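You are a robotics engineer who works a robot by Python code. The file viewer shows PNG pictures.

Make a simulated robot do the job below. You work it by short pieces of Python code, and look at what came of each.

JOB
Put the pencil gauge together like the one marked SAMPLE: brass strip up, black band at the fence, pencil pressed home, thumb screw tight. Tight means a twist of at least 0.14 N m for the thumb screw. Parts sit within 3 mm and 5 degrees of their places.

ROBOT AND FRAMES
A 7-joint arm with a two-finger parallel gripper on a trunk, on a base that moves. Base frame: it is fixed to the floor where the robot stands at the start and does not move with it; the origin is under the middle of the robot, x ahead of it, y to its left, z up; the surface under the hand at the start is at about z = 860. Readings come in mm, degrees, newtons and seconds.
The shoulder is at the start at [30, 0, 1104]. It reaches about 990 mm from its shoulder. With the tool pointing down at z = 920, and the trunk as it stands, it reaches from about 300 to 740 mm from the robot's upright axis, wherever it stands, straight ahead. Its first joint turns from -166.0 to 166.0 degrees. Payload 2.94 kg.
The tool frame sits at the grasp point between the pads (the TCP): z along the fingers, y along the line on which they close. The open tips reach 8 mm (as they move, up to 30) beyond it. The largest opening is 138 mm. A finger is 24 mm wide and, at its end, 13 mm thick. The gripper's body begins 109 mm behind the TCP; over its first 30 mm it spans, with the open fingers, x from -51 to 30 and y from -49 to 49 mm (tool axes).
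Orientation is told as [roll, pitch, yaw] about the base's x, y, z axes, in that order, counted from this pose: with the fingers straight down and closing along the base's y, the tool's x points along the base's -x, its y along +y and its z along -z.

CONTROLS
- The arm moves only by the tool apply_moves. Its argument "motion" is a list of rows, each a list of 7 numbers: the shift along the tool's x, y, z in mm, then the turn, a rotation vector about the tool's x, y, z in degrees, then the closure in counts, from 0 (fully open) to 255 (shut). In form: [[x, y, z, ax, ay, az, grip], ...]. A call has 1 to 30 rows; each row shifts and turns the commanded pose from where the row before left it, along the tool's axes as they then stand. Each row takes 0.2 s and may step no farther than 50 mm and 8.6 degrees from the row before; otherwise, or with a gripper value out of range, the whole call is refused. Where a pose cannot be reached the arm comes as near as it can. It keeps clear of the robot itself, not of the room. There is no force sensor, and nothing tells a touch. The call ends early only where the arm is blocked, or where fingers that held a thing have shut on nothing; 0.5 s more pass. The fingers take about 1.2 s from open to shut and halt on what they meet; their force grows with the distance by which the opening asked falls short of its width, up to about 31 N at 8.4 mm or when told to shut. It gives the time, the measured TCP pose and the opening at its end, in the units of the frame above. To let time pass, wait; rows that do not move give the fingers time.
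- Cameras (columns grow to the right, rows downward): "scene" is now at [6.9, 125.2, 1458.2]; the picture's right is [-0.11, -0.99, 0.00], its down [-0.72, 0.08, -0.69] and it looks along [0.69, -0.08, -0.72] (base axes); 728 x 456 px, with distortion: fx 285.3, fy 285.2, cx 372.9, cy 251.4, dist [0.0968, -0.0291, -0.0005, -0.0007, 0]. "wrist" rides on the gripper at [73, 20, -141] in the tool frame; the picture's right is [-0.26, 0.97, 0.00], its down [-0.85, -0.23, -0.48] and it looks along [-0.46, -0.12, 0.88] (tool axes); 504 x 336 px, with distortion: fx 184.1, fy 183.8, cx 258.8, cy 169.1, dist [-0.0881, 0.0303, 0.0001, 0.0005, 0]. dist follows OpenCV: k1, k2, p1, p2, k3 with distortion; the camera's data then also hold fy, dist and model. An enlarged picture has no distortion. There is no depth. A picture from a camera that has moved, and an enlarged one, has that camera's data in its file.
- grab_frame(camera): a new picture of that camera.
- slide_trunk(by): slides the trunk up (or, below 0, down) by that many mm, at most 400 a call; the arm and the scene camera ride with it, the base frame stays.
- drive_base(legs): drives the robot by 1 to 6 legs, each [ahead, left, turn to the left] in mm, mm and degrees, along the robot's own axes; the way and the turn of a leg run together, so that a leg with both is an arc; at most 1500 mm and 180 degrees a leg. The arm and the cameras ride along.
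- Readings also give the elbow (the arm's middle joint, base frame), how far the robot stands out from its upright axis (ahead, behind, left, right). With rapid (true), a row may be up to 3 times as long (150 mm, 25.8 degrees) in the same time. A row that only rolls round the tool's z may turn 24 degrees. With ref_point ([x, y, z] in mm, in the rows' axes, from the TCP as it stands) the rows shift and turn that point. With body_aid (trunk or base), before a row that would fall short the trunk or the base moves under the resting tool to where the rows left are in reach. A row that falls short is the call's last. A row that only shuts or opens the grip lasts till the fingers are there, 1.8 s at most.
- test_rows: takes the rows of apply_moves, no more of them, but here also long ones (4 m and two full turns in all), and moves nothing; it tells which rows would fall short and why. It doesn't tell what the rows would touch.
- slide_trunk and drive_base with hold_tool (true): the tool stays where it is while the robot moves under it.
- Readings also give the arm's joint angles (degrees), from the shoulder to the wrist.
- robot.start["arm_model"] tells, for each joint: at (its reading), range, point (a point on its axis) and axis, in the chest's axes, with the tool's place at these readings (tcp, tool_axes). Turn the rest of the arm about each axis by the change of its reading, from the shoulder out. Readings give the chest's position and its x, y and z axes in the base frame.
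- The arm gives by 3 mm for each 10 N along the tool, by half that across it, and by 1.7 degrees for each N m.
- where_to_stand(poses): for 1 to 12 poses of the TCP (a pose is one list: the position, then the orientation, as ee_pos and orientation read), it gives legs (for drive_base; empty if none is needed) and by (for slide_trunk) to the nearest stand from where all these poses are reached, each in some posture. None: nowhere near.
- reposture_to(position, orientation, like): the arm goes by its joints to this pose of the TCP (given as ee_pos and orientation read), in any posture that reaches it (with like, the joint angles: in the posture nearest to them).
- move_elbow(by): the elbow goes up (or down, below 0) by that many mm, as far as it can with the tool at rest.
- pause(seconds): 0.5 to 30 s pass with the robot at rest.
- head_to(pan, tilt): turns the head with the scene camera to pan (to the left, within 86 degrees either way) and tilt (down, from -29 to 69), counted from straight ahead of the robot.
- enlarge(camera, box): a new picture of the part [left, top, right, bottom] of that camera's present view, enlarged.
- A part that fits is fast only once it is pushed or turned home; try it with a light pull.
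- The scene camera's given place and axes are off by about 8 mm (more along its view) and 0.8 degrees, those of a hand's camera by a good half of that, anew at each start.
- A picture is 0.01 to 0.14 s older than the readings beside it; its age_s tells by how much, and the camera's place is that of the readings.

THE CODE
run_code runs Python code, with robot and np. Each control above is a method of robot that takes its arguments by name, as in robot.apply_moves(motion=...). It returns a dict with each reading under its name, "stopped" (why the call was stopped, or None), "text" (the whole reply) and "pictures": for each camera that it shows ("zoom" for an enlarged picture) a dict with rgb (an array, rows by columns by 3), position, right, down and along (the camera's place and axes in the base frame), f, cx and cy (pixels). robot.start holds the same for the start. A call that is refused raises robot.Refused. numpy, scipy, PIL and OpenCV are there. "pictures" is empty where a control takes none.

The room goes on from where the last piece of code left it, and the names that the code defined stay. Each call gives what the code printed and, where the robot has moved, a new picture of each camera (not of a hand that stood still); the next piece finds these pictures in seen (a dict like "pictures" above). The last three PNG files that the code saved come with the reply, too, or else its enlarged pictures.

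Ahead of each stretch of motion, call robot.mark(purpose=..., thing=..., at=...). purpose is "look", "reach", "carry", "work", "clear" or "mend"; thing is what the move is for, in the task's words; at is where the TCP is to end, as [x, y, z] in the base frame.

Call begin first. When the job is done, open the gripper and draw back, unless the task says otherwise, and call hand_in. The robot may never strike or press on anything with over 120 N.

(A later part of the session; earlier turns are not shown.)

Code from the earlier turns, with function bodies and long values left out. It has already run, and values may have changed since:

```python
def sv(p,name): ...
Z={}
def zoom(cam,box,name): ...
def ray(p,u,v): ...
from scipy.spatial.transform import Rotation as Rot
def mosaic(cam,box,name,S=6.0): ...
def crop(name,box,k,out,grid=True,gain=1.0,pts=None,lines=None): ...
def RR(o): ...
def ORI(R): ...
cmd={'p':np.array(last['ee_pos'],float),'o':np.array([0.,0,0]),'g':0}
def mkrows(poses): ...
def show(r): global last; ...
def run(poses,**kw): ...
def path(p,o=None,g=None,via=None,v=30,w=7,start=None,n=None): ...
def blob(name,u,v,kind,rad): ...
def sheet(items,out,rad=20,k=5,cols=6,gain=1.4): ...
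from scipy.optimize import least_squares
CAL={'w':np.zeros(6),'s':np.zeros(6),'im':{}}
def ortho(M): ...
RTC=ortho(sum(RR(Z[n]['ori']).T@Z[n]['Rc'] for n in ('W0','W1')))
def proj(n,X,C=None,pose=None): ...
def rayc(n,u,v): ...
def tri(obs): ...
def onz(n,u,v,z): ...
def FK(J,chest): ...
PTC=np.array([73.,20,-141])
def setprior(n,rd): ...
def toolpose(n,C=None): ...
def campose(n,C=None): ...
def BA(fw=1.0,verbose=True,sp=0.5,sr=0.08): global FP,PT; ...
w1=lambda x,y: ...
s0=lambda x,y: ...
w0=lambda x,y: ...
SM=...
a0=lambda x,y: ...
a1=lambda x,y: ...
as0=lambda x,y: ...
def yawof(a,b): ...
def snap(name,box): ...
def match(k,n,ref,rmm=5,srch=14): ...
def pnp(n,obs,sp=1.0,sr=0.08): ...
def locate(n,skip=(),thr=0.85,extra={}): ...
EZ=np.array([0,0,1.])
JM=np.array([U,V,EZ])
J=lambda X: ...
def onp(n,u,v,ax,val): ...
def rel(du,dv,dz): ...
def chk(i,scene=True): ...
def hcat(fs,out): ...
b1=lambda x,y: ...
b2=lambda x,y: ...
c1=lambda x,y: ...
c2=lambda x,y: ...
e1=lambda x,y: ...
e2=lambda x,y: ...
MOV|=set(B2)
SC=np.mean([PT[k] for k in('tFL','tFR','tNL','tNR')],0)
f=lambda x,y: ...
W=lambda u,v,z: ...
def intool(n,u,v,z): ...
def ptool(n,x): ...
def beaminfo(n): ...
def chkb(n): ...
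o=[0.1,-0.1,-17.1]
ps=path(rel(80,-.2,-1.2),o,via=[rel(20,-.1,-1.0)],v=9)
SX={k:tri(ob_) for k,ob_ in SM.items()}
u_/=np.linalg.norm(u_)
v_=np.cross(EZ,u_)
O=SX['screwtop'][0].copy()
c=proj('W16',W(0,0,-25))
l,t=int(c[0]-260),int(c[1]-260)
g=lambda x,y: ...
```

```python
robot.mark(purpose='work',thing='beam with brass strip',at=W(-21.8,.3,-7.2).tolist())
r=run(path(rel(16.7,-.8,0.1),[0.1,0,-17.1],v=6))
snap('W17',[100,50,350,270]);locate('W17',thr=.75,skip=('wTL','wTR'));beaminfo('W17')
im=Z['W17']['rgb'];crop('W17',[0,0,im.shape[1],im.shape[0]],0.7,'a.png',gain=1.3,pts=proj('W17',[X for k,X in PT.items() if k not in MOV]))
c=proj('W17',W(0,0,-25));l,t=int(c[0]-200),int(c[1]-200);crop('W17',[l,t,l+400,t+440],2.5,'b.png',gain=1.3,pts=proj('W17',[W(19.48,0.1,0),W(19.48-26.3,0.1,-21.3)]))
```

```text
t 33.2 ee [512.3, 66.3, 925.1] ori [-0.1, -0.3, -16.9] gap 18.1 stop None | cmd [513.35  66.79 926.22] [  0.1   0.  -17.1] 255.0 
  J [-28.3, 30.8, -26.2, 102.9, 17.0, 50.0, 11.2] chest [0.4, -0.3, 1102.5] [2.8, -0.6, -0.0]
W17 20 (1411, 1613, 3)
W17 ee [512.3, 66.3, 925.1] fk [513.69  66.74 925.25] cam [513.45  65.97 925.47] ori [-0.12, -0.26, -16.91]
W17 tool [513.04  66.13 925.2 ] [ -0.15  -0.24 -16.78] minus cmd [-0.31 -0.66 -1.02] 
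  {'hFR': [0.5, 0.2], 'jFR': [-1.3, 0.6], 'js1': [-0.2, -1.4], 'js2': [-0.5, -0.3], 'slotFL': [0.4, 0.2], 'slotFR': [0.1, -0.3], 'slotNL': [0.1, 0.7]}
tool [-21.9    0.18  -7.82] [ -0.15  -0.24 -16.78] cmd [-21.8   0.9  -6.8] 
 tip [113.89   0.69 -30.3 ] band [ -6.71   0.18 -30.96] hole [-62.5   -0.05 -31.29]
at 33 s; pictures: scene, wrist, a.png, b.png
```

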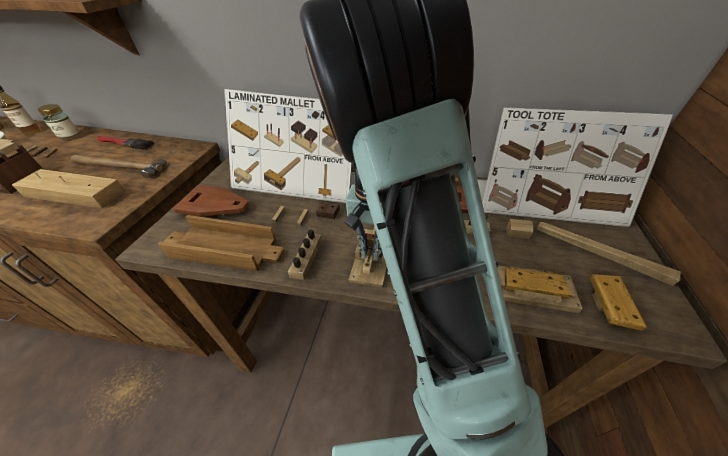

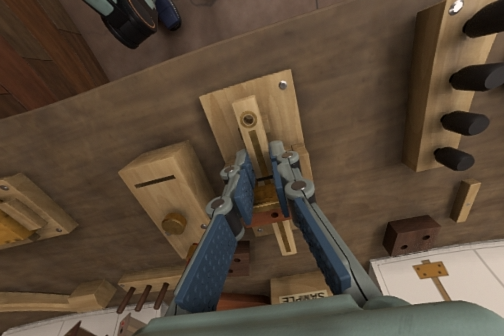

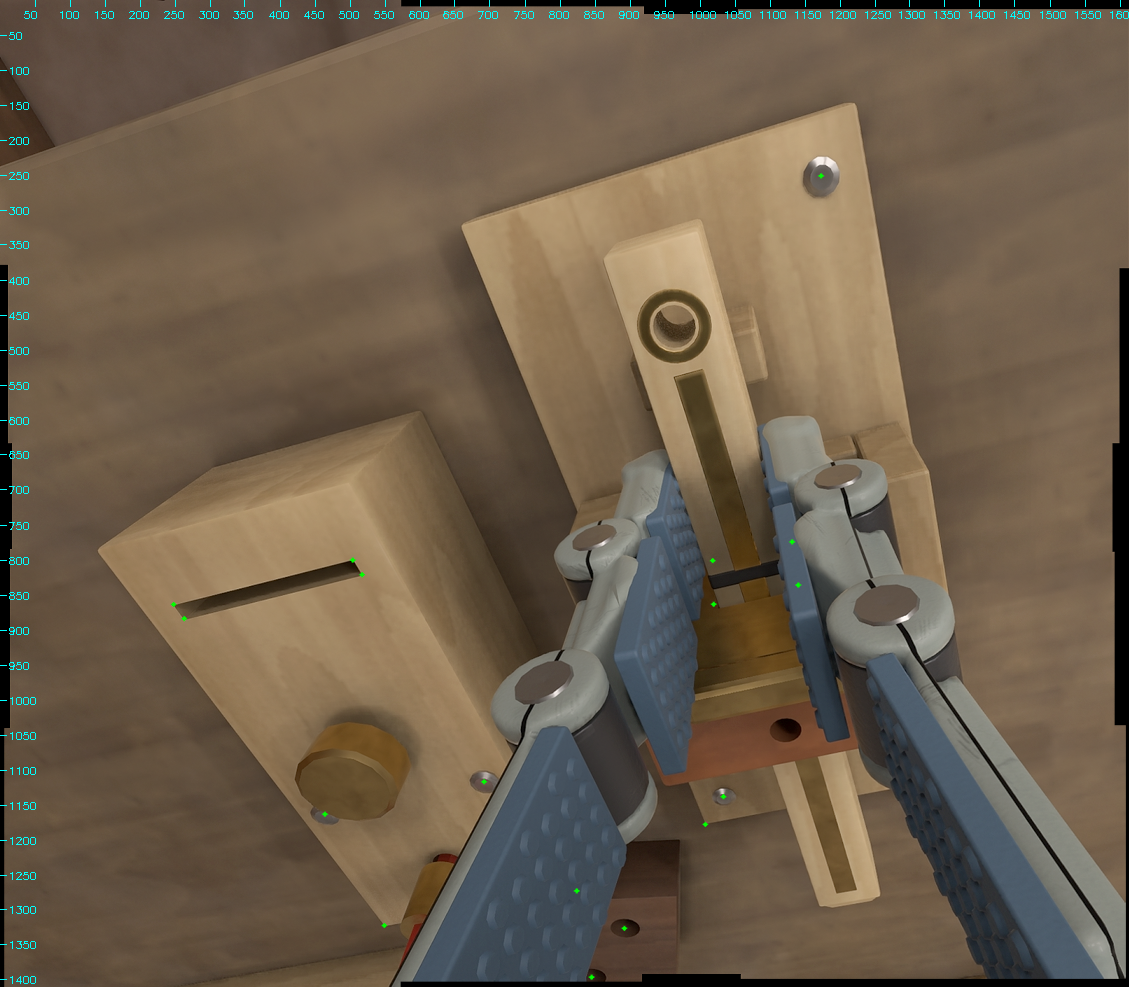

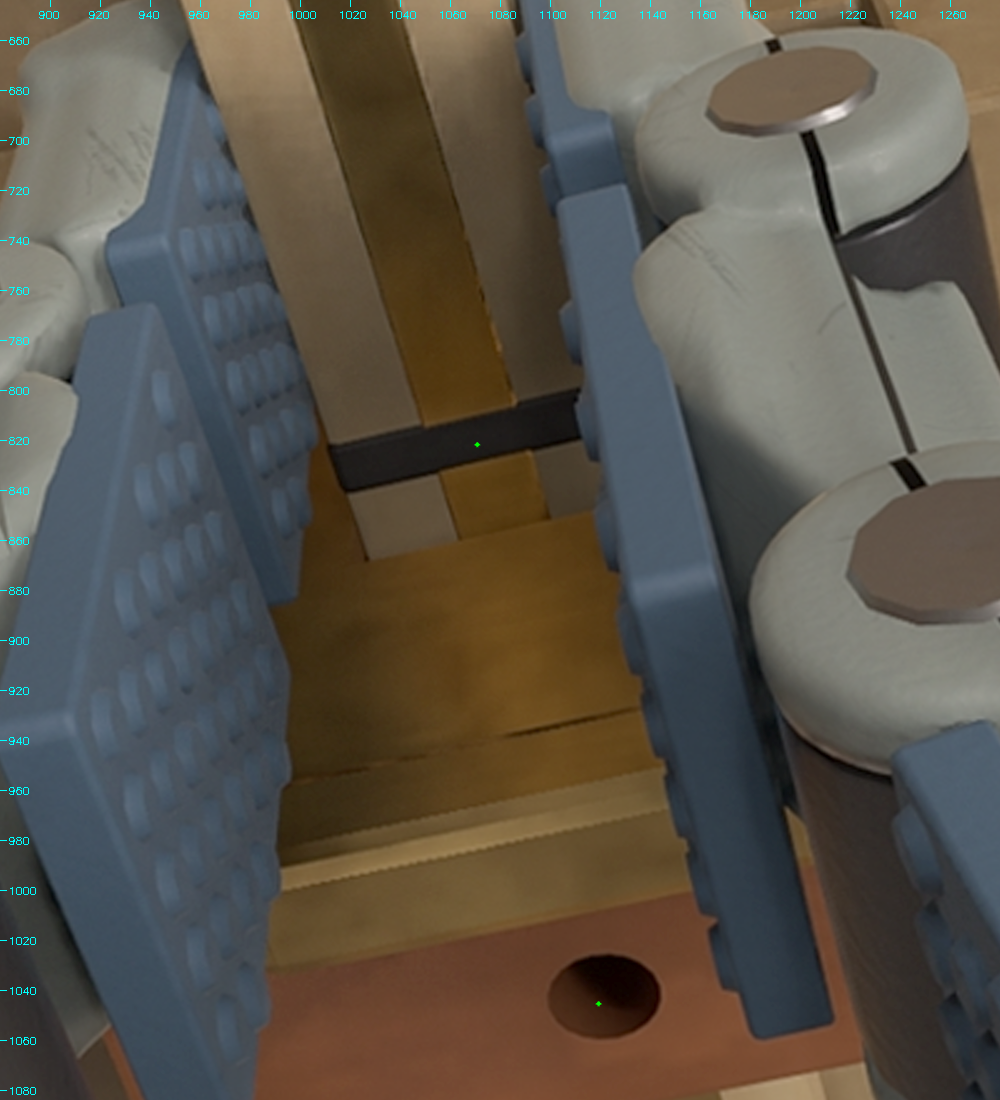

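```python
print('fence hole',J(onz('W17',l+604.5/2.5,t+996.5/2.5,SC[2])))
crop('W2',[340,440,540,650],3,'c1.png',gain=1.3);crop('W9',[295,240,625,450],3,'c2.png',gain=1.3);hcat(['c1.png','c2.png'],'a.png')
crop('W0',[845,530,925,640],6,'c1.png',gain=1.3);crop('S0',[750,450,820,560],6,'c2.png',gain=1.3);crop('W1',[905,405,1065,565],4,'c3.png',gain=1.3);hcat(['c1.png','c2.png','c3.png'],'b.png')
```

```text
fence hole [19.06  0.58  0.  ]
at 33 s; pictures: a.png, b.png
```

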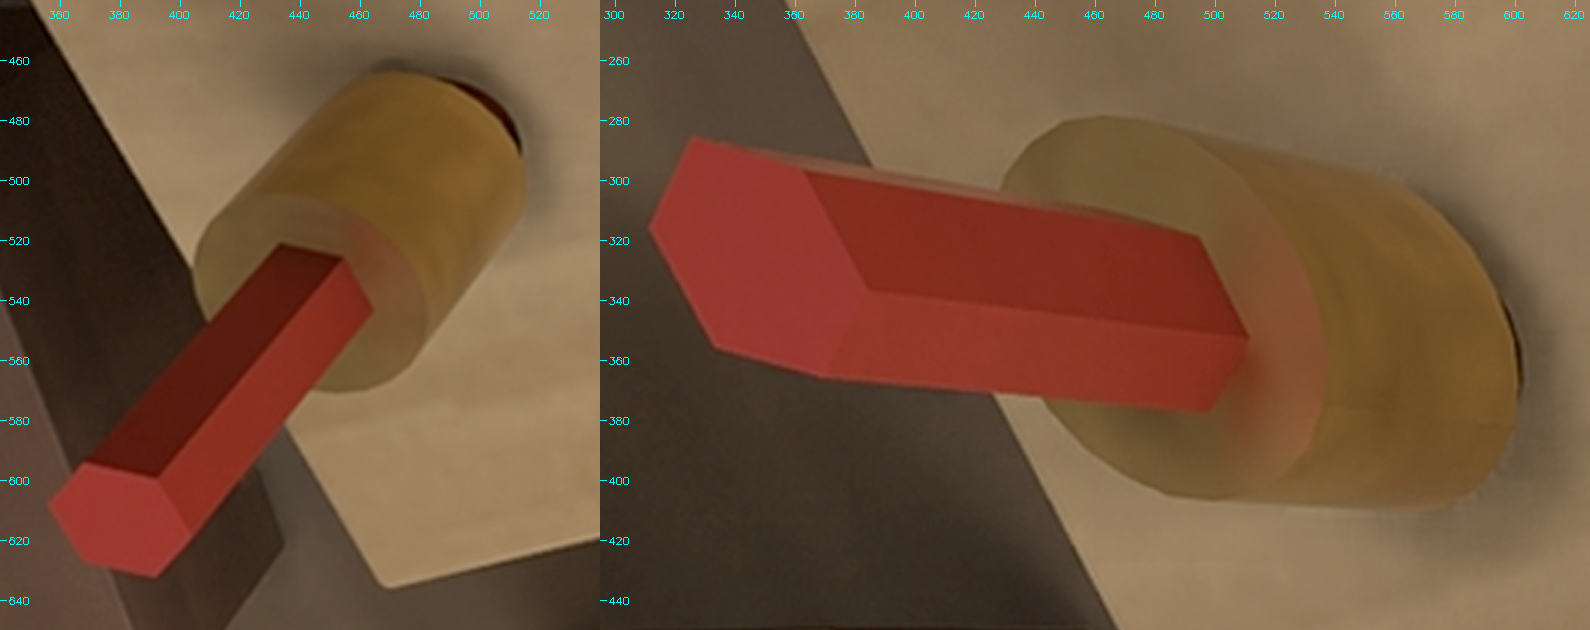

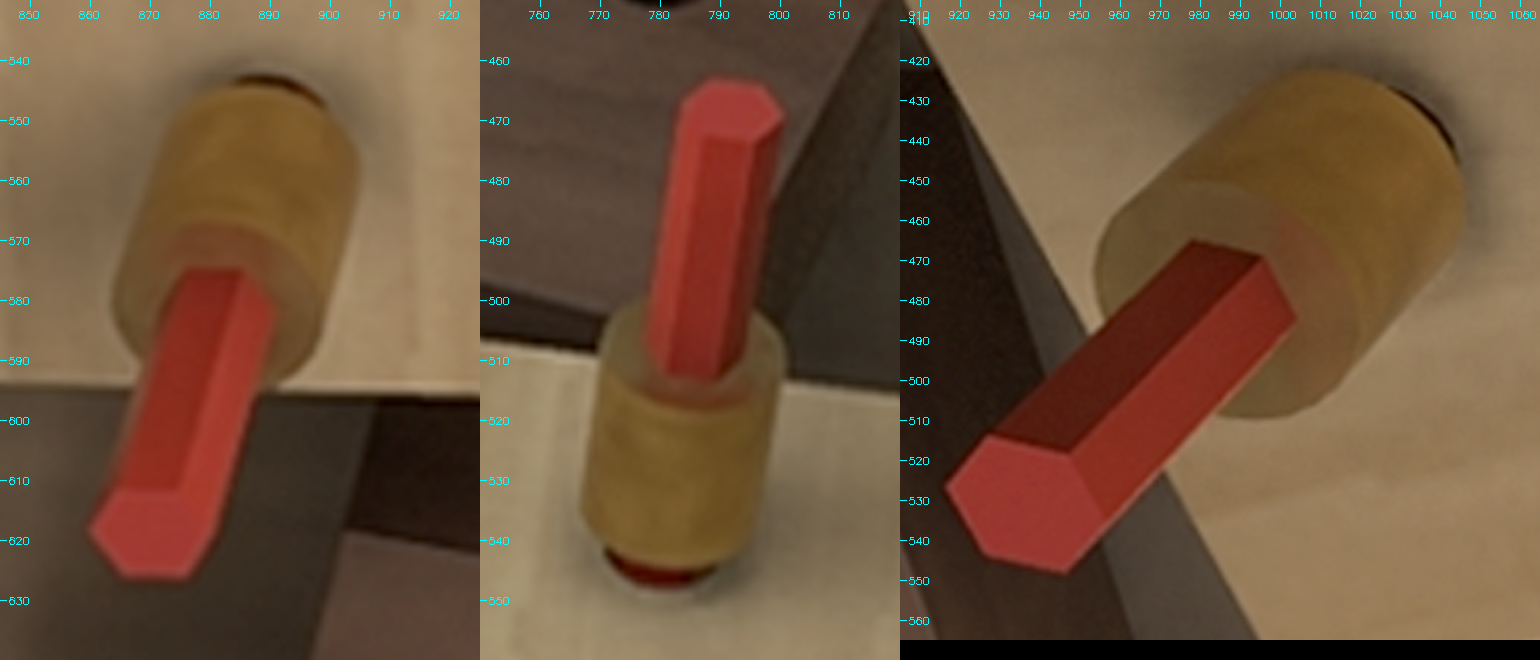

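```python
q2=lambda x,y:('W2',340+x/3,440+y/3);q9=lambda x,y:('W9',295+(x-600)/3,240+y/3);q0=lambda x,y:('W0',845+x/6,530+y/6);qs=lambda x,y:('S0',750+(x-480)/6,450+y/6);q1=lambda x,y:('W1',905+(x-900)/4,405+y/4)
PV={'A':[q2(84,460),q9(693,136),q0(88,529),qs(784,117),q1(989,434)],'B':[q2(158,477),q9(804,171),q0(122,489),qs(756,142),q1(1069,455)],'C':[q2(193,536),q9(868,289),q0(180,490),qs(701,138),q1(1109,517)],'D':[q2(156,578),q9(822,377),q0(216,534),q1(1064,574)],
'b':[q2(343,258),q9(1198,236),q0(187,267),qs(718,381),q1(1262,256)],'c':[q2(375,310),q9(1250,337),q0(242,268),qs(666,377),q1(1298,317)]}
PX={k:tri(x) for k,x in PV.items()}
for k,(X,e) in PX.items(): print(k,J(X),e)
ptop=(PX['A'][0]+PX['D'][0])/2;ax=(PX['B'][0]+PX['C'][0]-PX['b'][0]-PX['c'][0])/2;pcol=ptop-ax
print('top',ptop,J(ptop),'collar top',pcol,J(pcol),'axis',JM@ax,np.degrees((JM@ax)[:2]/ax[2]),'holder top',PT['hFL'][2])
print('collar dia',np.linalg.norm(onz(*q9(1243,171),pcol[2])-pcol)*2,np.linalg.norm(onz(*q9(1105,115),pcol[2])-pcol)*2,np.linalg.norm(onz(*q9(1220,500),pcol[2])-pcol)*2)
print('holder centre line',J((PT['hs1']+PT['hs2'])/2))
```

```text
A [  71.36 -114.19   16.01] [0.02 0.02 0.1  0.1  0.02]
B [  68.24 -112.12   15.89] [0.05 0.09 0.19 0.18 0.06]
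C [  68.18 -108.32   15.84] [0.18 0.13 0.14 0.24 0.16]
D [  71.44 -106.36   16.17] [0.04 0.1  0.1  0.08]
b [  67.63 -112.13   -7.8 ] [0.13 0.06 0.12 0.17 0.1 ]
c [  67.51 -108.35   -7.84] [0.15 0.01 0.09 0.18 0.06]
top [569.93 -66.79 949.11] [  71.4  -110.27   16.09] collar top [569.31 -66.62 925.42] [  70.76 -110.29   -7.6 ] axis [ 0.64  0.02 23.68] [1.56 0.04] holder top 904.5273336605903
collar dia 14.512968079402663 13.80350845701449 14.202383937665324
holder centre line [  41.66 -110.    -27.8 ]
at 33 s; pictures: none, as the robot has not moved
```

```python
robot.mark(purpose='clear',thing='beam with brass strip',at=W(-23,.3,30).tolist())
o=cmd['o']
r=run([(cmd['p'],o,206),(rel(-.5,0,4),o,206),(rel(-1.5,0,14),o,206),(rel(-2,0,27),o,206),(rel(-2,0,40),o,206)])
robot.mark(purpose='reach',thing='pencil',at=W(72.4,-110.3,55).tolist())
ps=path(W(72.4,-110.3,55),[0,1.55,-17.05],198,via=[W(-24,0,75),W(72,-110,85)],v=22)
print([J(p).round(0).tolist() for p,_,_ in ps])
r=run(ps)
MOV|={'wBR','wBL','wTL','wTR'}
snap('W18',[200,10,430,230]);locate('W18',thr=.8);print(J(toolpose('W18')[0]))
im=Z['W18']['rgb'];crop('W18',[0,0,im.shape[1],im.shape[0]],0.75,'a.png',gain=1.3,pts=proj('W18',[X for k,X in PT.items() if k not in MOV]+[ptop]))
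```

```text
t 34.9 ee [511.3, 66.7, 966.5] ori [-0.1, -0.4, -16.9] gap 25.9 stop None | cmd [511.44  67.38 966.22] [  0.1   0.  -17.1] 206 
  J [-29.4, 26.8, -27.4, 101.4, 14.5, 55.0, 13.0] chest [0.3, -0.3, 1102.5] [2.8, -0.6, -0.0]
[[-22.0, -1.0, 42.0], [-16.0, -9.0, 53.0], [-5.0, -21.0, 61.0], [7.0, -36.0, 67.0], [21.0, -52.0, 71.0], [36.0, -68.0, 72.0], [49.0, -84.0, 72.0], [61.0, -97.0, 69.0], [69.0, -107.0, 63.0], [72.0, -110.0, 55.0]]
t 37.3 ee [570.5, -69.7, 987.4] ori [-0.1, 1.4, -16.8] gap 31.9 stop None | cmd [570.88 -67.11 988.02] [  0.     1.55 -17.05] 198.0 
  J [-11.1, 35.3, -27.4, 84.2, 17.0, 66.1, -2.4] chest [0.3, -0.4, 1102.5] [2.8, -0.6, -0.0]
W18 20 (1413, 1499, 3)
W18 ee [570.5, -69.7, 987.4] fk [570.24 -69.14 986.57] cam [570.77 -69.81 986.84] ori [-0.09, 1.44, -16.88]
W18 tool [570.36 -68.68 986.79] [ -0.09   1.45 -16.79] minus cmd [-0.52 -1.57 -1.23] 
  {'d2': [0.1, 0.4], 'hs1': [-0.3, -0.1], 'hs2': [-1.2, 0.1], 'jFR': [-0.1, -0.5], 'js2': [0.2, -0.5], 'slotFL': [0.6, -1.0], 'slotNL': [0.3, 0.4], 'slotNR': [-0.1, 1.3]}
[  72.36 -111.96   53.77]
at 37 s; pictures: scene, wrist, a.png
```

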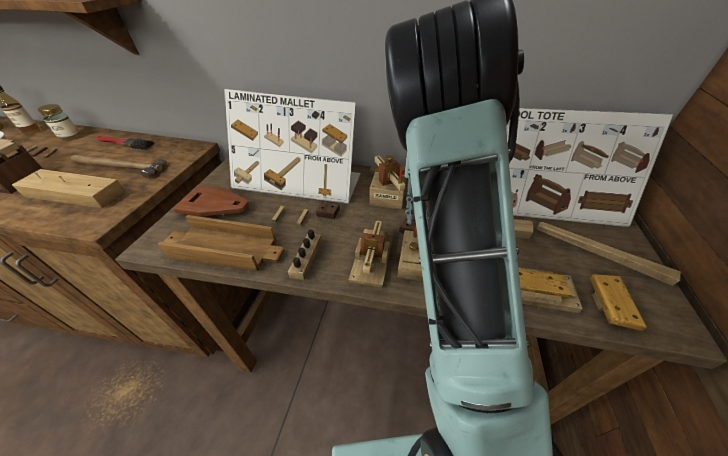

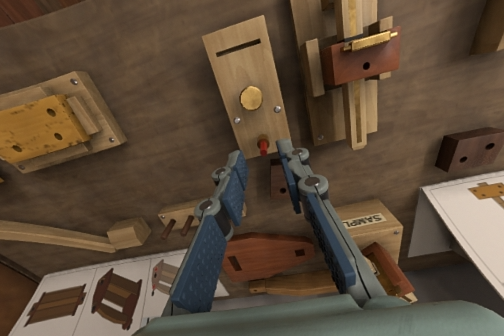

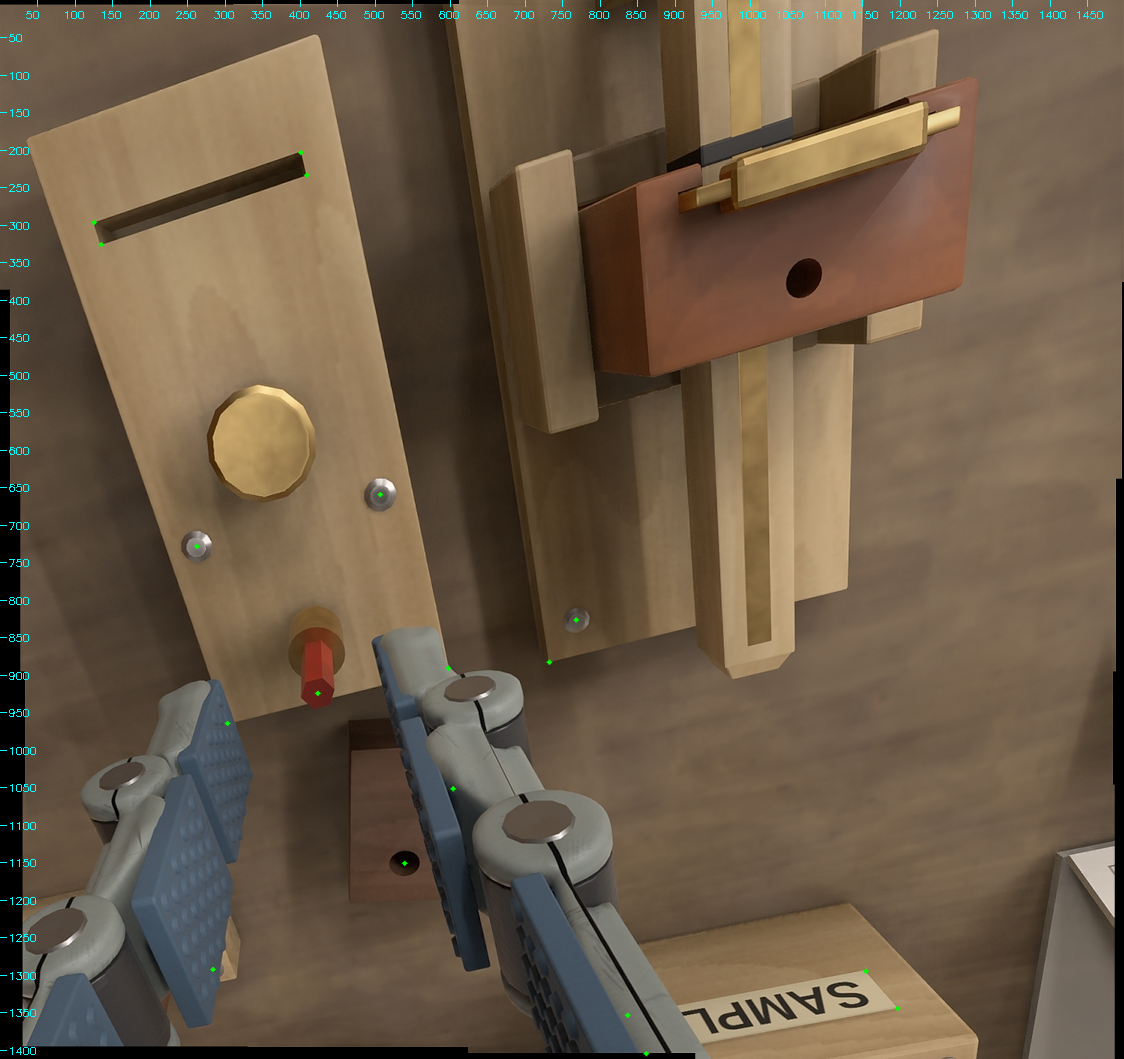

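```python
def campose(n,C=None):
    C=C or CAL;p=Z[n]
    if p['cam']=='wrist':
        tp,R=toolpose(n,C);pos=tp+R@PTC;Rc=R@RTC;d=C['w']
    else:
        if 'Rc' not in p: p['Rc']=ortho(np.array([p['right'],p['down'],p['along']]).T)
        pos=p['position'];Rc=p['Rc'];d=C['s']
    return pos+Rc@d[:3],Rc@Rot.from_rotvec(np.radians(d[3:])).as_matrix()
mosaic('scene',[315,215,435,290],'S18');print(Z['S18']['position'])
crop('S18',[180,20,520,440],3,'b.png',gain=1.3,pts=proj('S18',[PT['js1'],PT['js2'],W(19.06,.58,0),W(-62.5,0,-21.5)]))
robot.mark(purpose='reach',thing='pencil',at=W(71.2,-110.3,10).tolist())
r=run(path(W(71.2,-109.4,11),None,205,v=12))
snap('W19',[170,10,350,200]);locate('W19',thr=.8);print(J(toolpose('W19')[0]))
tp,R=toolpose('W19');print('top',R.T@(ptop-tp),'collar top',R.T@(pcol-tp))
im=Z['W19']['rgb'];crop('W19',[0,0,im.shape[1],im.shape[0]],0.75,'a.png',gain=1.3,pts=proj('W19',[X for k,X in PT.items() if k not in MOV]+[ptop]))
```

```text
S18 1 (453, 730, 3)
[   7.   125.1 1458. ]
t 38.9 ee [568.4, -65.8, 942.1] ori [-0.1, 1.4, -16.8] gap 28.9 stop None | cmd [569.99 -65.9  944.02] [  0.     1.55 -17.05] 205.0 
  J [-11.8, 38.5, -27.7, 87.3, 19.5, 60.5, -4.0] chest [-0.5, -1.1, 1103.3] [2.8, -0.6, -0.0]
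W19 12 (1207, 1190, 3)
W19 ee [568.4, -65.8, 942.1] fk [568.76 -67.04 942.06] cam [568.92 -67.24 942.67] ori [-0.11, 1.42, -16.85]
W19 tool [569.7  -66.06 941.13] [ -0.09   1.44 -16.79] minus cmd [-0.29 -0.16 -2.89] 
  {'hs1': [-0.1, -0.1], 'hs2': [-1.2, -0.1], 'jFR': [0.0, -0.2], 'js2': [0.3, -0.2], 'slotFL': [0.7, -1.3], 'slotNL': [0.2, 0.7], 'slotNR': [-0.3, 1.8]}
[  70.97 -109.64    8.11]
top [-0.23 -0.65 -7.98] collar top [-0.19 -0.62 15.71]
at 39 s; pictures: scene, wrist, b.png, a.png
```

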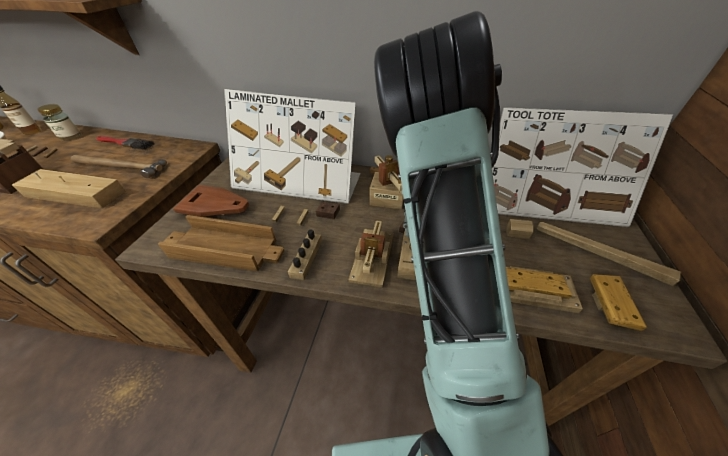

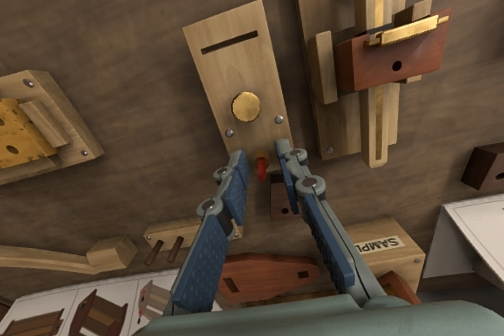

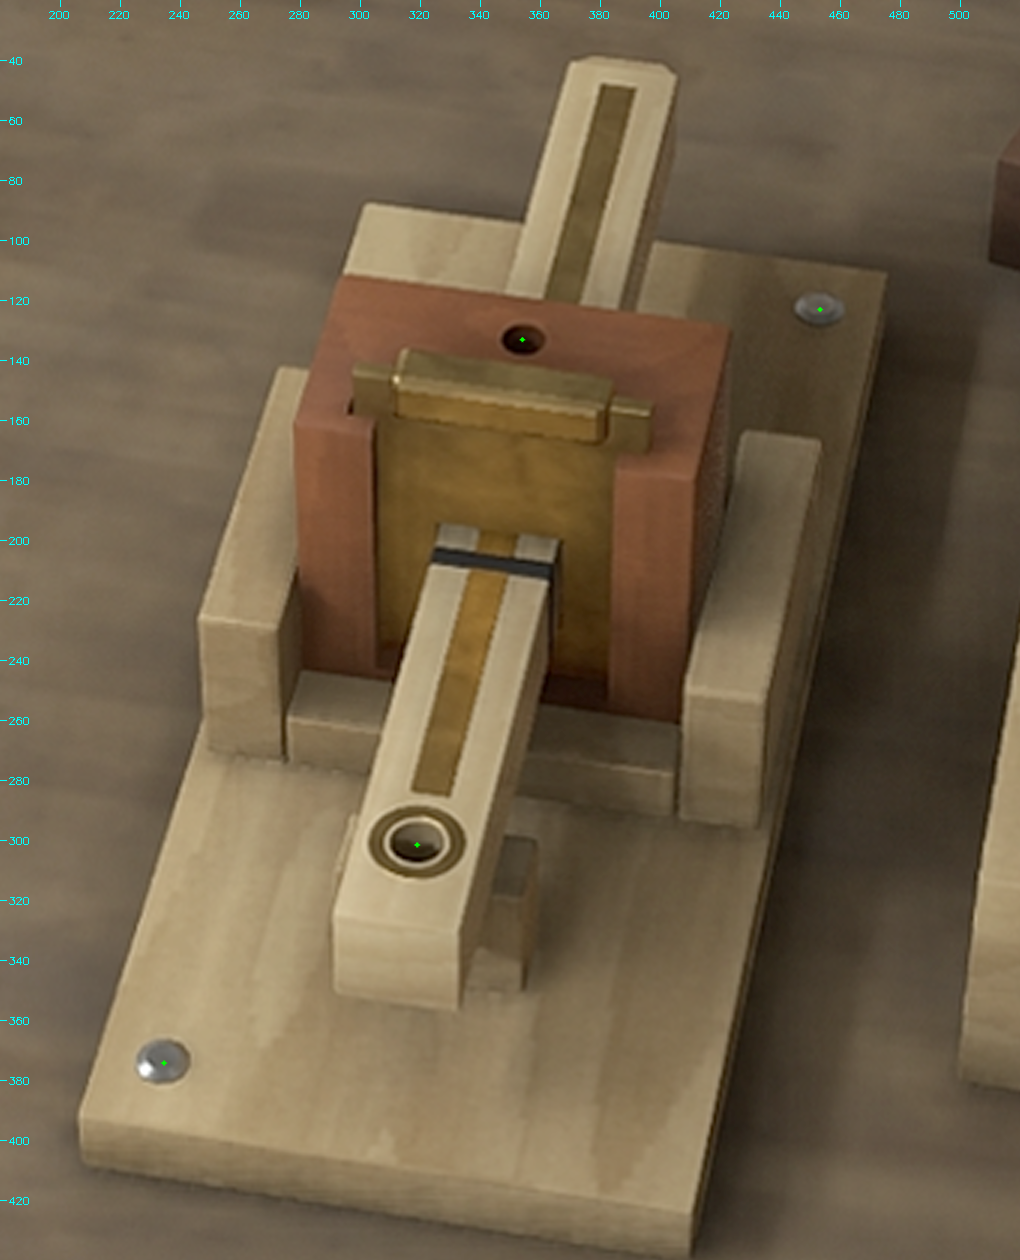

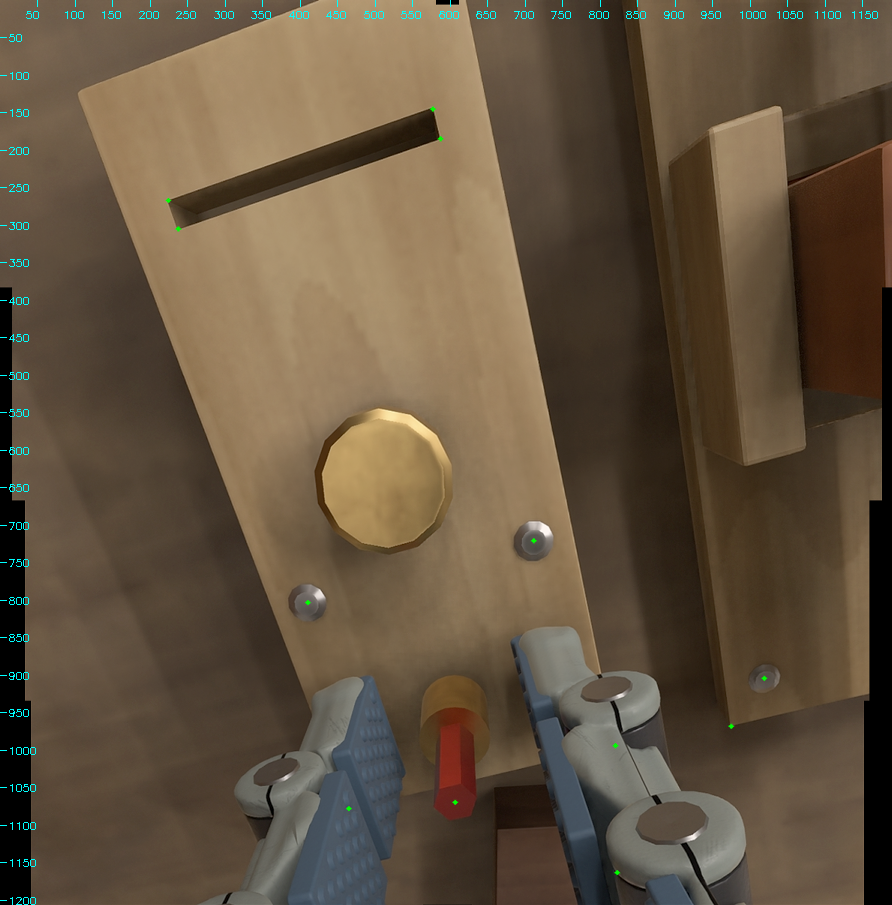

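```python
o=cmd['o'];r=run([(cmd['p'],o,255)])
assert 10<r['finger_gap']<16
robot.mark(purpose='carry',thing='pencil',at=W(-62.3,.1,50).tolist())
ps=[(rel(.026*d,-.3,d),o,255) for d in (4,12,23,35,46)]
ps+=path(W(-62.3,.1,52),[0,0,-17.05],via=[W(72.5,-110,88),W(-62,-10,95)],v=22,start=ps[-1])
r=run(ps)
snap('W20',[130,85,400,260]);locate('W20',thr=.8);print(J(toolpose('W20')[0]))
mosaic('scene',[315,215,435,290],'S20')
tp,R=toolpose('W20');PEN=np.array([[-.2,0,-8],[-.2,0,15.7],[-.2,0,69.5]])
im=Z['W20']['rgb'];crop('W20',[0,0,im.shape[1],im.shape[0]],0.7,'a.png',gain=1.3,pts=proj('W20',[X for k,X in PT.items() if k not in MOV]))
c=ptool('W20',[0,0,30]);l,t=int(c[0]-130),int(c[1]-170);crop('W20',[l,t,l+260,t+330],3.5,'b.png',gain=1.3,pts=np.r_[ptool('W20',PEN),proj('W20',[W(-62.3,.1,-21.4)])])
```

```text
t 39.7 ee [568.5, -65.9, 942.1] ori [-0.1, 1.4, -16.8] gap 14.0 stop None | cmd [569.99 -65.9  944.02] [  0.     1.55 -17.05] 255 
  J [-11.8, 38.5, -27.7, 87.3, 19.5, 60.5, -4.0] chest [-0.5, -1.1, 1103.3] [2.8, -0.6, -0.0]
t 43.6 ee [475.7, 78.5, 985.3] ori [-0.1, -0.1, -16.9] gap 14.0 stop None | cmd [474.39  77.88 985.02] [  0.     0.   -17.05] 255.0 
  J [-32.2, 20.3, -26.6, 107.2, 10.9, 54.9, 17.7] chest [-0.5, -1.1, 1103.3] [2.8, -0.6, -0.0]
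W20 16 (1110, 1719, 3)
W20 ee [475.7, 78.5, 985.3] fk [473.92  77.94 985.02] cam [474.14  77.37 985.73] ori [-0.08, -0.08, -16.93]
W20 tool [475.02  78.06 984.96] [ -0.08   0.16 -16.88] minus cmd [ 0.63  0.18 -0.06] 
  {'d2': [-0.3, -0.3], 'e2': [0.3, 0.2], 'hs2': [-0.4, -0.6], 'jFR': [-0.3, -0.2], 'js1': [-0.2, -0.5], 'js2': [-0.1, -0.7], 'slotFL': [1.1, 0.6], 'slotFR': [0.4, 0.1], 'slotNL': [0.7, 0.7], 'slotNR': [-1.5, 0.5]}
[-61.76   0.46  51.94]
S20 1 (453, 730, 3)
at 44 s; pictures: scene, wrist, a.png, b.png
```

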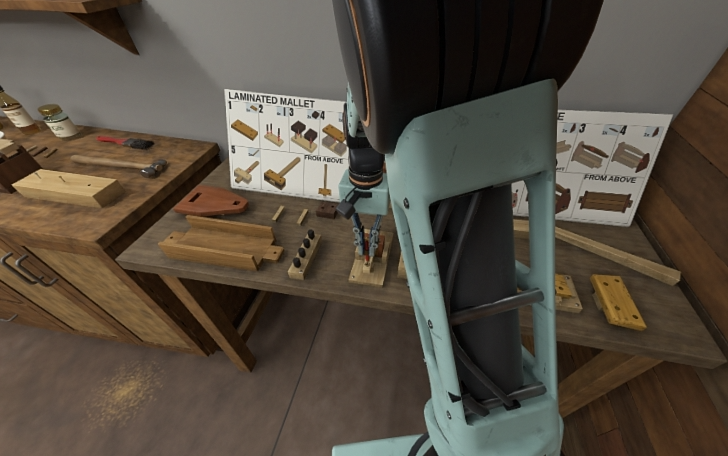

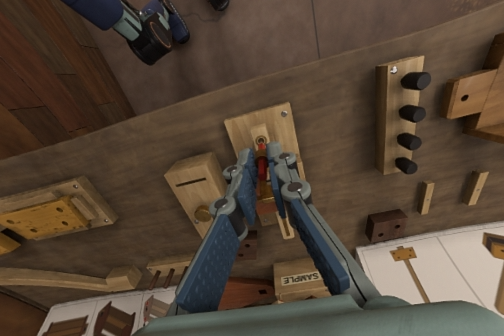

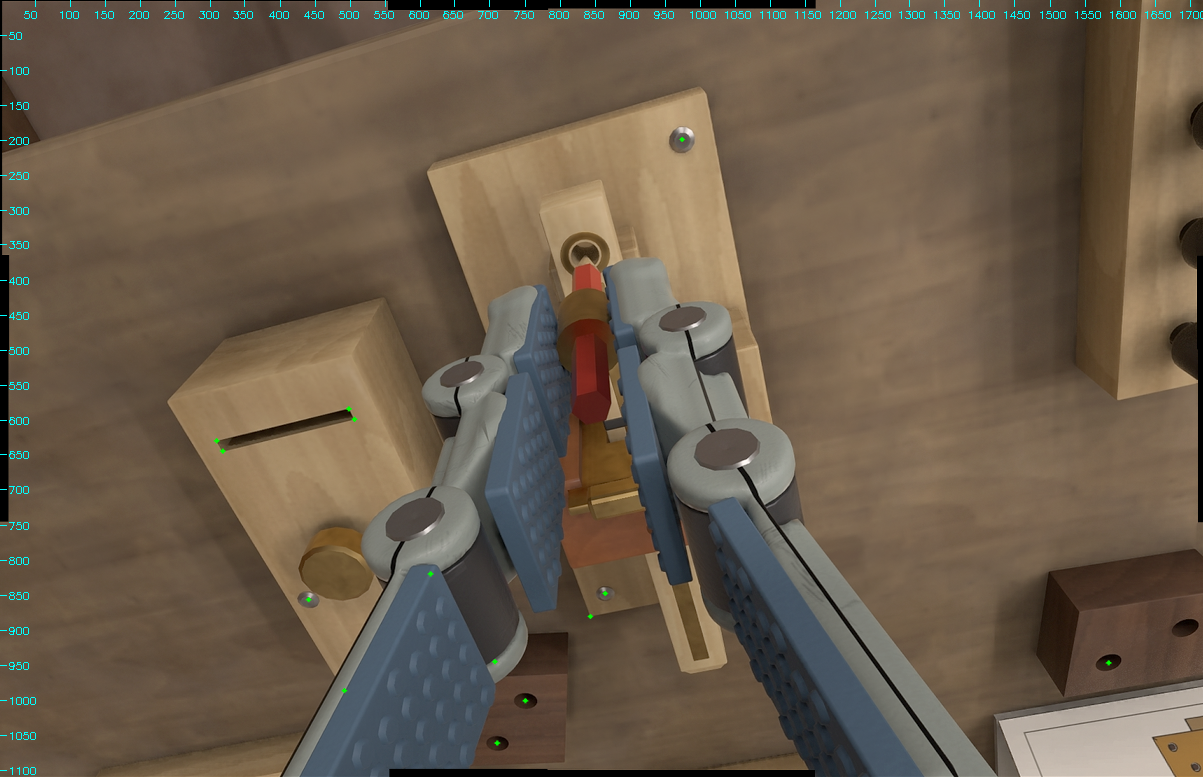

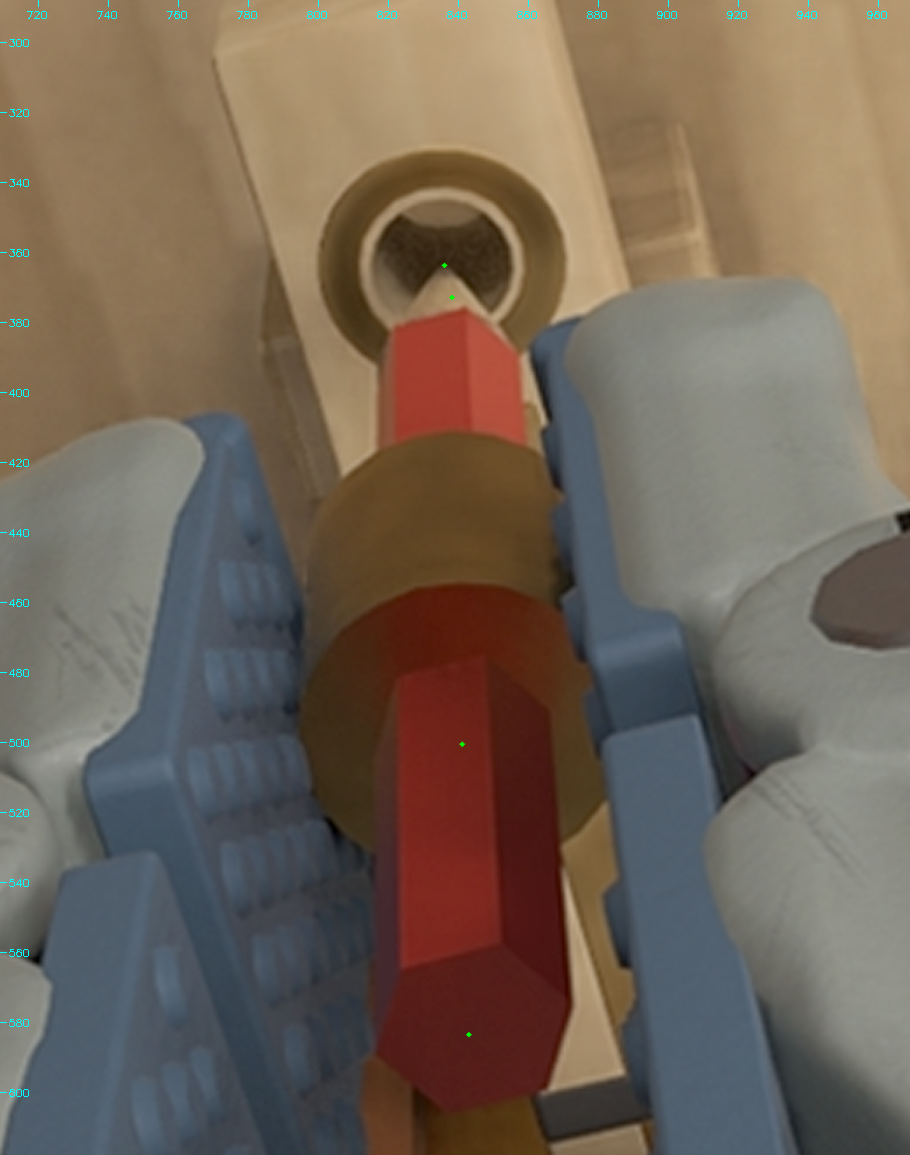

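```python
c=proj('S20',tp+R@PEN[1]);ls,ts=int(c[0]-70),int(c[1]-70)
crop('S20',[ls,ts,ls+140,ts+200],5,'a.png',gain=1.4,pts=np.r_[proj('S20',tp+PEN@R.T),proj('S20',[W(-62.3,.1,-21.4)])])
crop('W20',[800,330,875,400],10,'b.png',gain=1.8)
print(ls,ts,l,t,Z['S20']['position'],proj('S20',PT['js1']),blob('S20',*proj('S20',PT['js1']),'s',16))
```

```text
247 134 709 288 [   7.   125.2 1458. ] [234.61 374.21] (232.60949611663818, 373.98342514038086)
at 44 s; pictures: a.png, b.png
```

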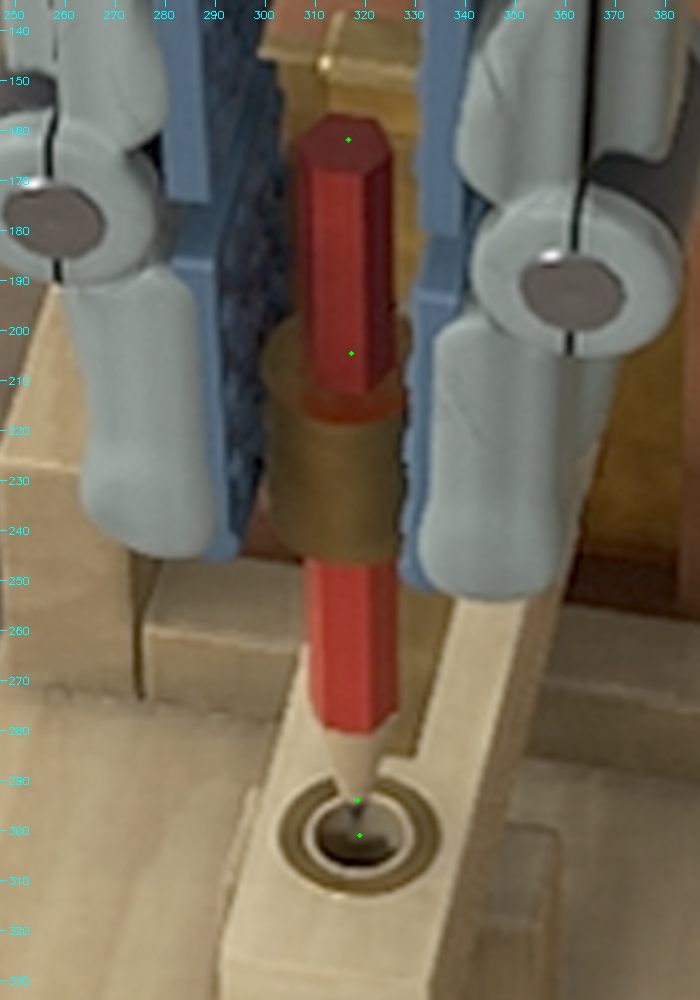

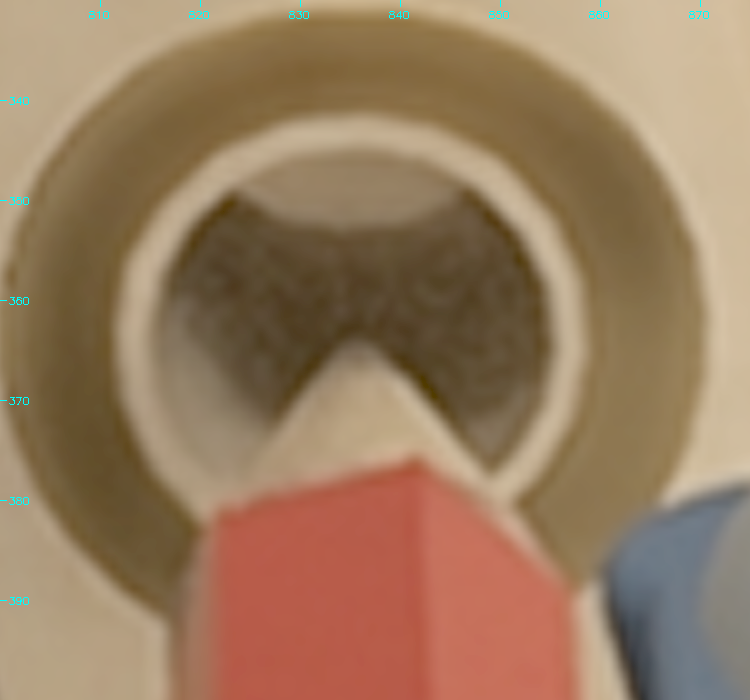

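```python
ww=lambda x,y:('W20',709+x/3.5,288+y/3.5);ss=lambda x,y:('S20',247+x/5+.2,134+y/5)
PO={'B':[ww(401,968),ss(362,174)],'C':[ww(501,943),ss(314,170)],'b':[ww(397,678),ss(363,393)],'c':[ww(486,656),ss(319,389)],'bb':[('W20',821.5,381.5),ss(363,733)],'cc':[('W20',842,375.5),ss(325,729)],'tip':[('W20',835.8,365.2),ss(358,816)],'hole':[('W20',835.3,363.6),ss(359,835)]}
for k,x in PO.items(): X,e=tri(x);print(k,J(X),e)
def pm(x):
    Q=Rot.from_rotvec(np.radians(x[3:6])).as_matrix();L={'B':(-3.25,-1.89,23.7),'C':(-3.25,1.89,23.7),'b':(-3.25,-1.89,0),'c':(-3.25,1.89,0),'bb':(-3.25,-1.89,-x[6]),'cc':(-3.25,1.89,-x[6]),'tip':(0,0,-53.8)}
    return {k:W(*(x[:3]+Q@v)) for k,v in L.items()}
def fr(x):
    M=pm(x);return np.r_[np.concatenate([(proj(n,M[k])-(u,v))*(.5 if k=='tip' else 1) for k in M for n,u,v in PO[k]]),(x[2]-36.2)/1.5]
s=least_squares(fr,[-62,0,36,0,0,0,40]);print(s.x,s.fun.round(1),J(pm(s.x)['tip']))
print('hole',J(onz('W20',835.3,363.6,SC[2]-21.4)),'dia',np.linalg.norm(onz('W20',815.3,363.6,SC[2]-21.4)-onz('W20',855.3,363.6,SC[2]-21.4)))
```

```text
B [-64.6   -1.3   59.44] [0.05 0.05]
C [-64.46   2.49  59.04] [0.01 0.01]
b [-65.07  -1.4   35.62] [0.09 0.09]
c [-64.65   2.33  34.83] [0. 0.]
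bb [-66.01  -1.44  -3.83] [0.26 0.26]
cc [-65.69   2.08  -4.62] [0.01 0.01]
tip [-62.98   0.13 -18.31] [0.18 0.18]
hole [-62.38   0.01 -21.3 ] [0.01 0.01]
[-61.73   0.51  35.39  -0.31   1.22   0.77  39.64] [ 0.2  0.2 -0.   0.3 -0.2  0.2 -0.  -0.1  0.4 -0.2  0.3 -0.  -0.4 -0.4 -0.3 -0.4  0.2 -0.4  1.2 -0.   0.   0.  -0.2 -0.4 -0.1  0.5 -0.3  0.  -0.5] [-62.88   0.21 -18.4 ]
hole [-62.34   0.   -21.4 ] dia 7.750140903966512
at 44 s; pictures: none, as the robot has not moved
```

```python
tp,R=toolpose('W20');Q=Rot.from_rotvec(np.radians(s.x[3:6])).as_matrix()
PEN=np.array([R.T@(W(*(s.x[:3]+Q@[0,0,h]))-tp) for h in (23.7,0,-16.5,-39.6,-53.8)]);print(PEN)
r=run(path(rel(-.9,-.5,-12),[0.2,-1.1,-17.05],v=5))
def chkp(i):
    n,sn='W%d'%i,'S%d'%i
    snap(n,[165,100,320,240]);locate(n,thr=.8);tp,R=toolpose(n);print('tool',J(tp),'cmd',J(cmd['p']),'\n',np.array([J(tp+R@x) for x in PEN]))
    c=ptool(n,[0,0,30]);l,t=int(c[0]-130),int(c[1]-170);crop(n,[l,t,l+260,t+380],2.5,'c1.png',gain=1.3,pts=np.r_[ptool(n,PEN[:2]),proj(n,[W(-62.34,0,-21.4),W(-76.9,9,-21.4),W(-76.9,-9,-21.4)])])
    mosaic('scene',[315,215,435,290],sn);crop(sn,[240,130,430,370],4,'c2.png',gain=1.4,pts=np.r_[proj(sn,tp+PEN[:2]@R.T),proj(sn,[W(-62.34,0,-21.4),W(-76.9,9,-21.4),W(-76.9,-9,-21.4)])])
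    hcat(['c1.png','c2.png'],'a.png')
chkp(21)
```

```text
[[-0.51  0.18 -7.15]
 [-0.07  0.08 16.55]
 [ 0.24  0.01 33.04]
 [ 0.67 -0.09 56.14]
 [ 0.93 -0.15 70.34]]
t 44.6 ee [473.7, 77.7, 970.8] ori [0.3, -1.0, -16.9] gap 14.0 stop None | cmd [473.39  77.67 973.02] [  0.2   -1.1  -17.05] 255.0 
  J [-32.0, 20.8, -26.4, 109.1, 11.3, 51.7, 17.2] chest [-0.4, -1.1, 1103.3] [2.8, -0.6, -0.0]
W21 6 (869, 966, 3)
W21 ee [473.7, 77.7, 970.8] fk [473.58  75.64 971.37] cam [474.87  76.2  971.98] ori [0.18, -0.96, -16.97]
W21 tool [474.71  76.78 971.15] [  0.16  -0.94 -16.87] minus cmd [ 1.33 -0.88 -1.87] 
  {'hs2': [0.1, -1.1], 'jFR': [-0.4, 0.4], 'js1': [-0.3, -0.5], 'js2': [0.2, -0.1], 'slotFL': [0.6, 0.2], 'slotFR': [-0.3, 0.2], 'slotNL': [0.2, 0.5]}
tool [-61.67  -0.86  38.13] cmd [-63.2  -0.4  40. ] 
 [[-61.28  -0.7   45.29]
 [-61.33  -0.73  21.59]
 [-61.37  -0.76   5.09]
 [-61.42  -0.79 -18.01]
 [-61.45  -0.81 -32.21]]
S21 1 (453, 730, 3)
at 45 s; pictures: scene, wrist, a.png
```

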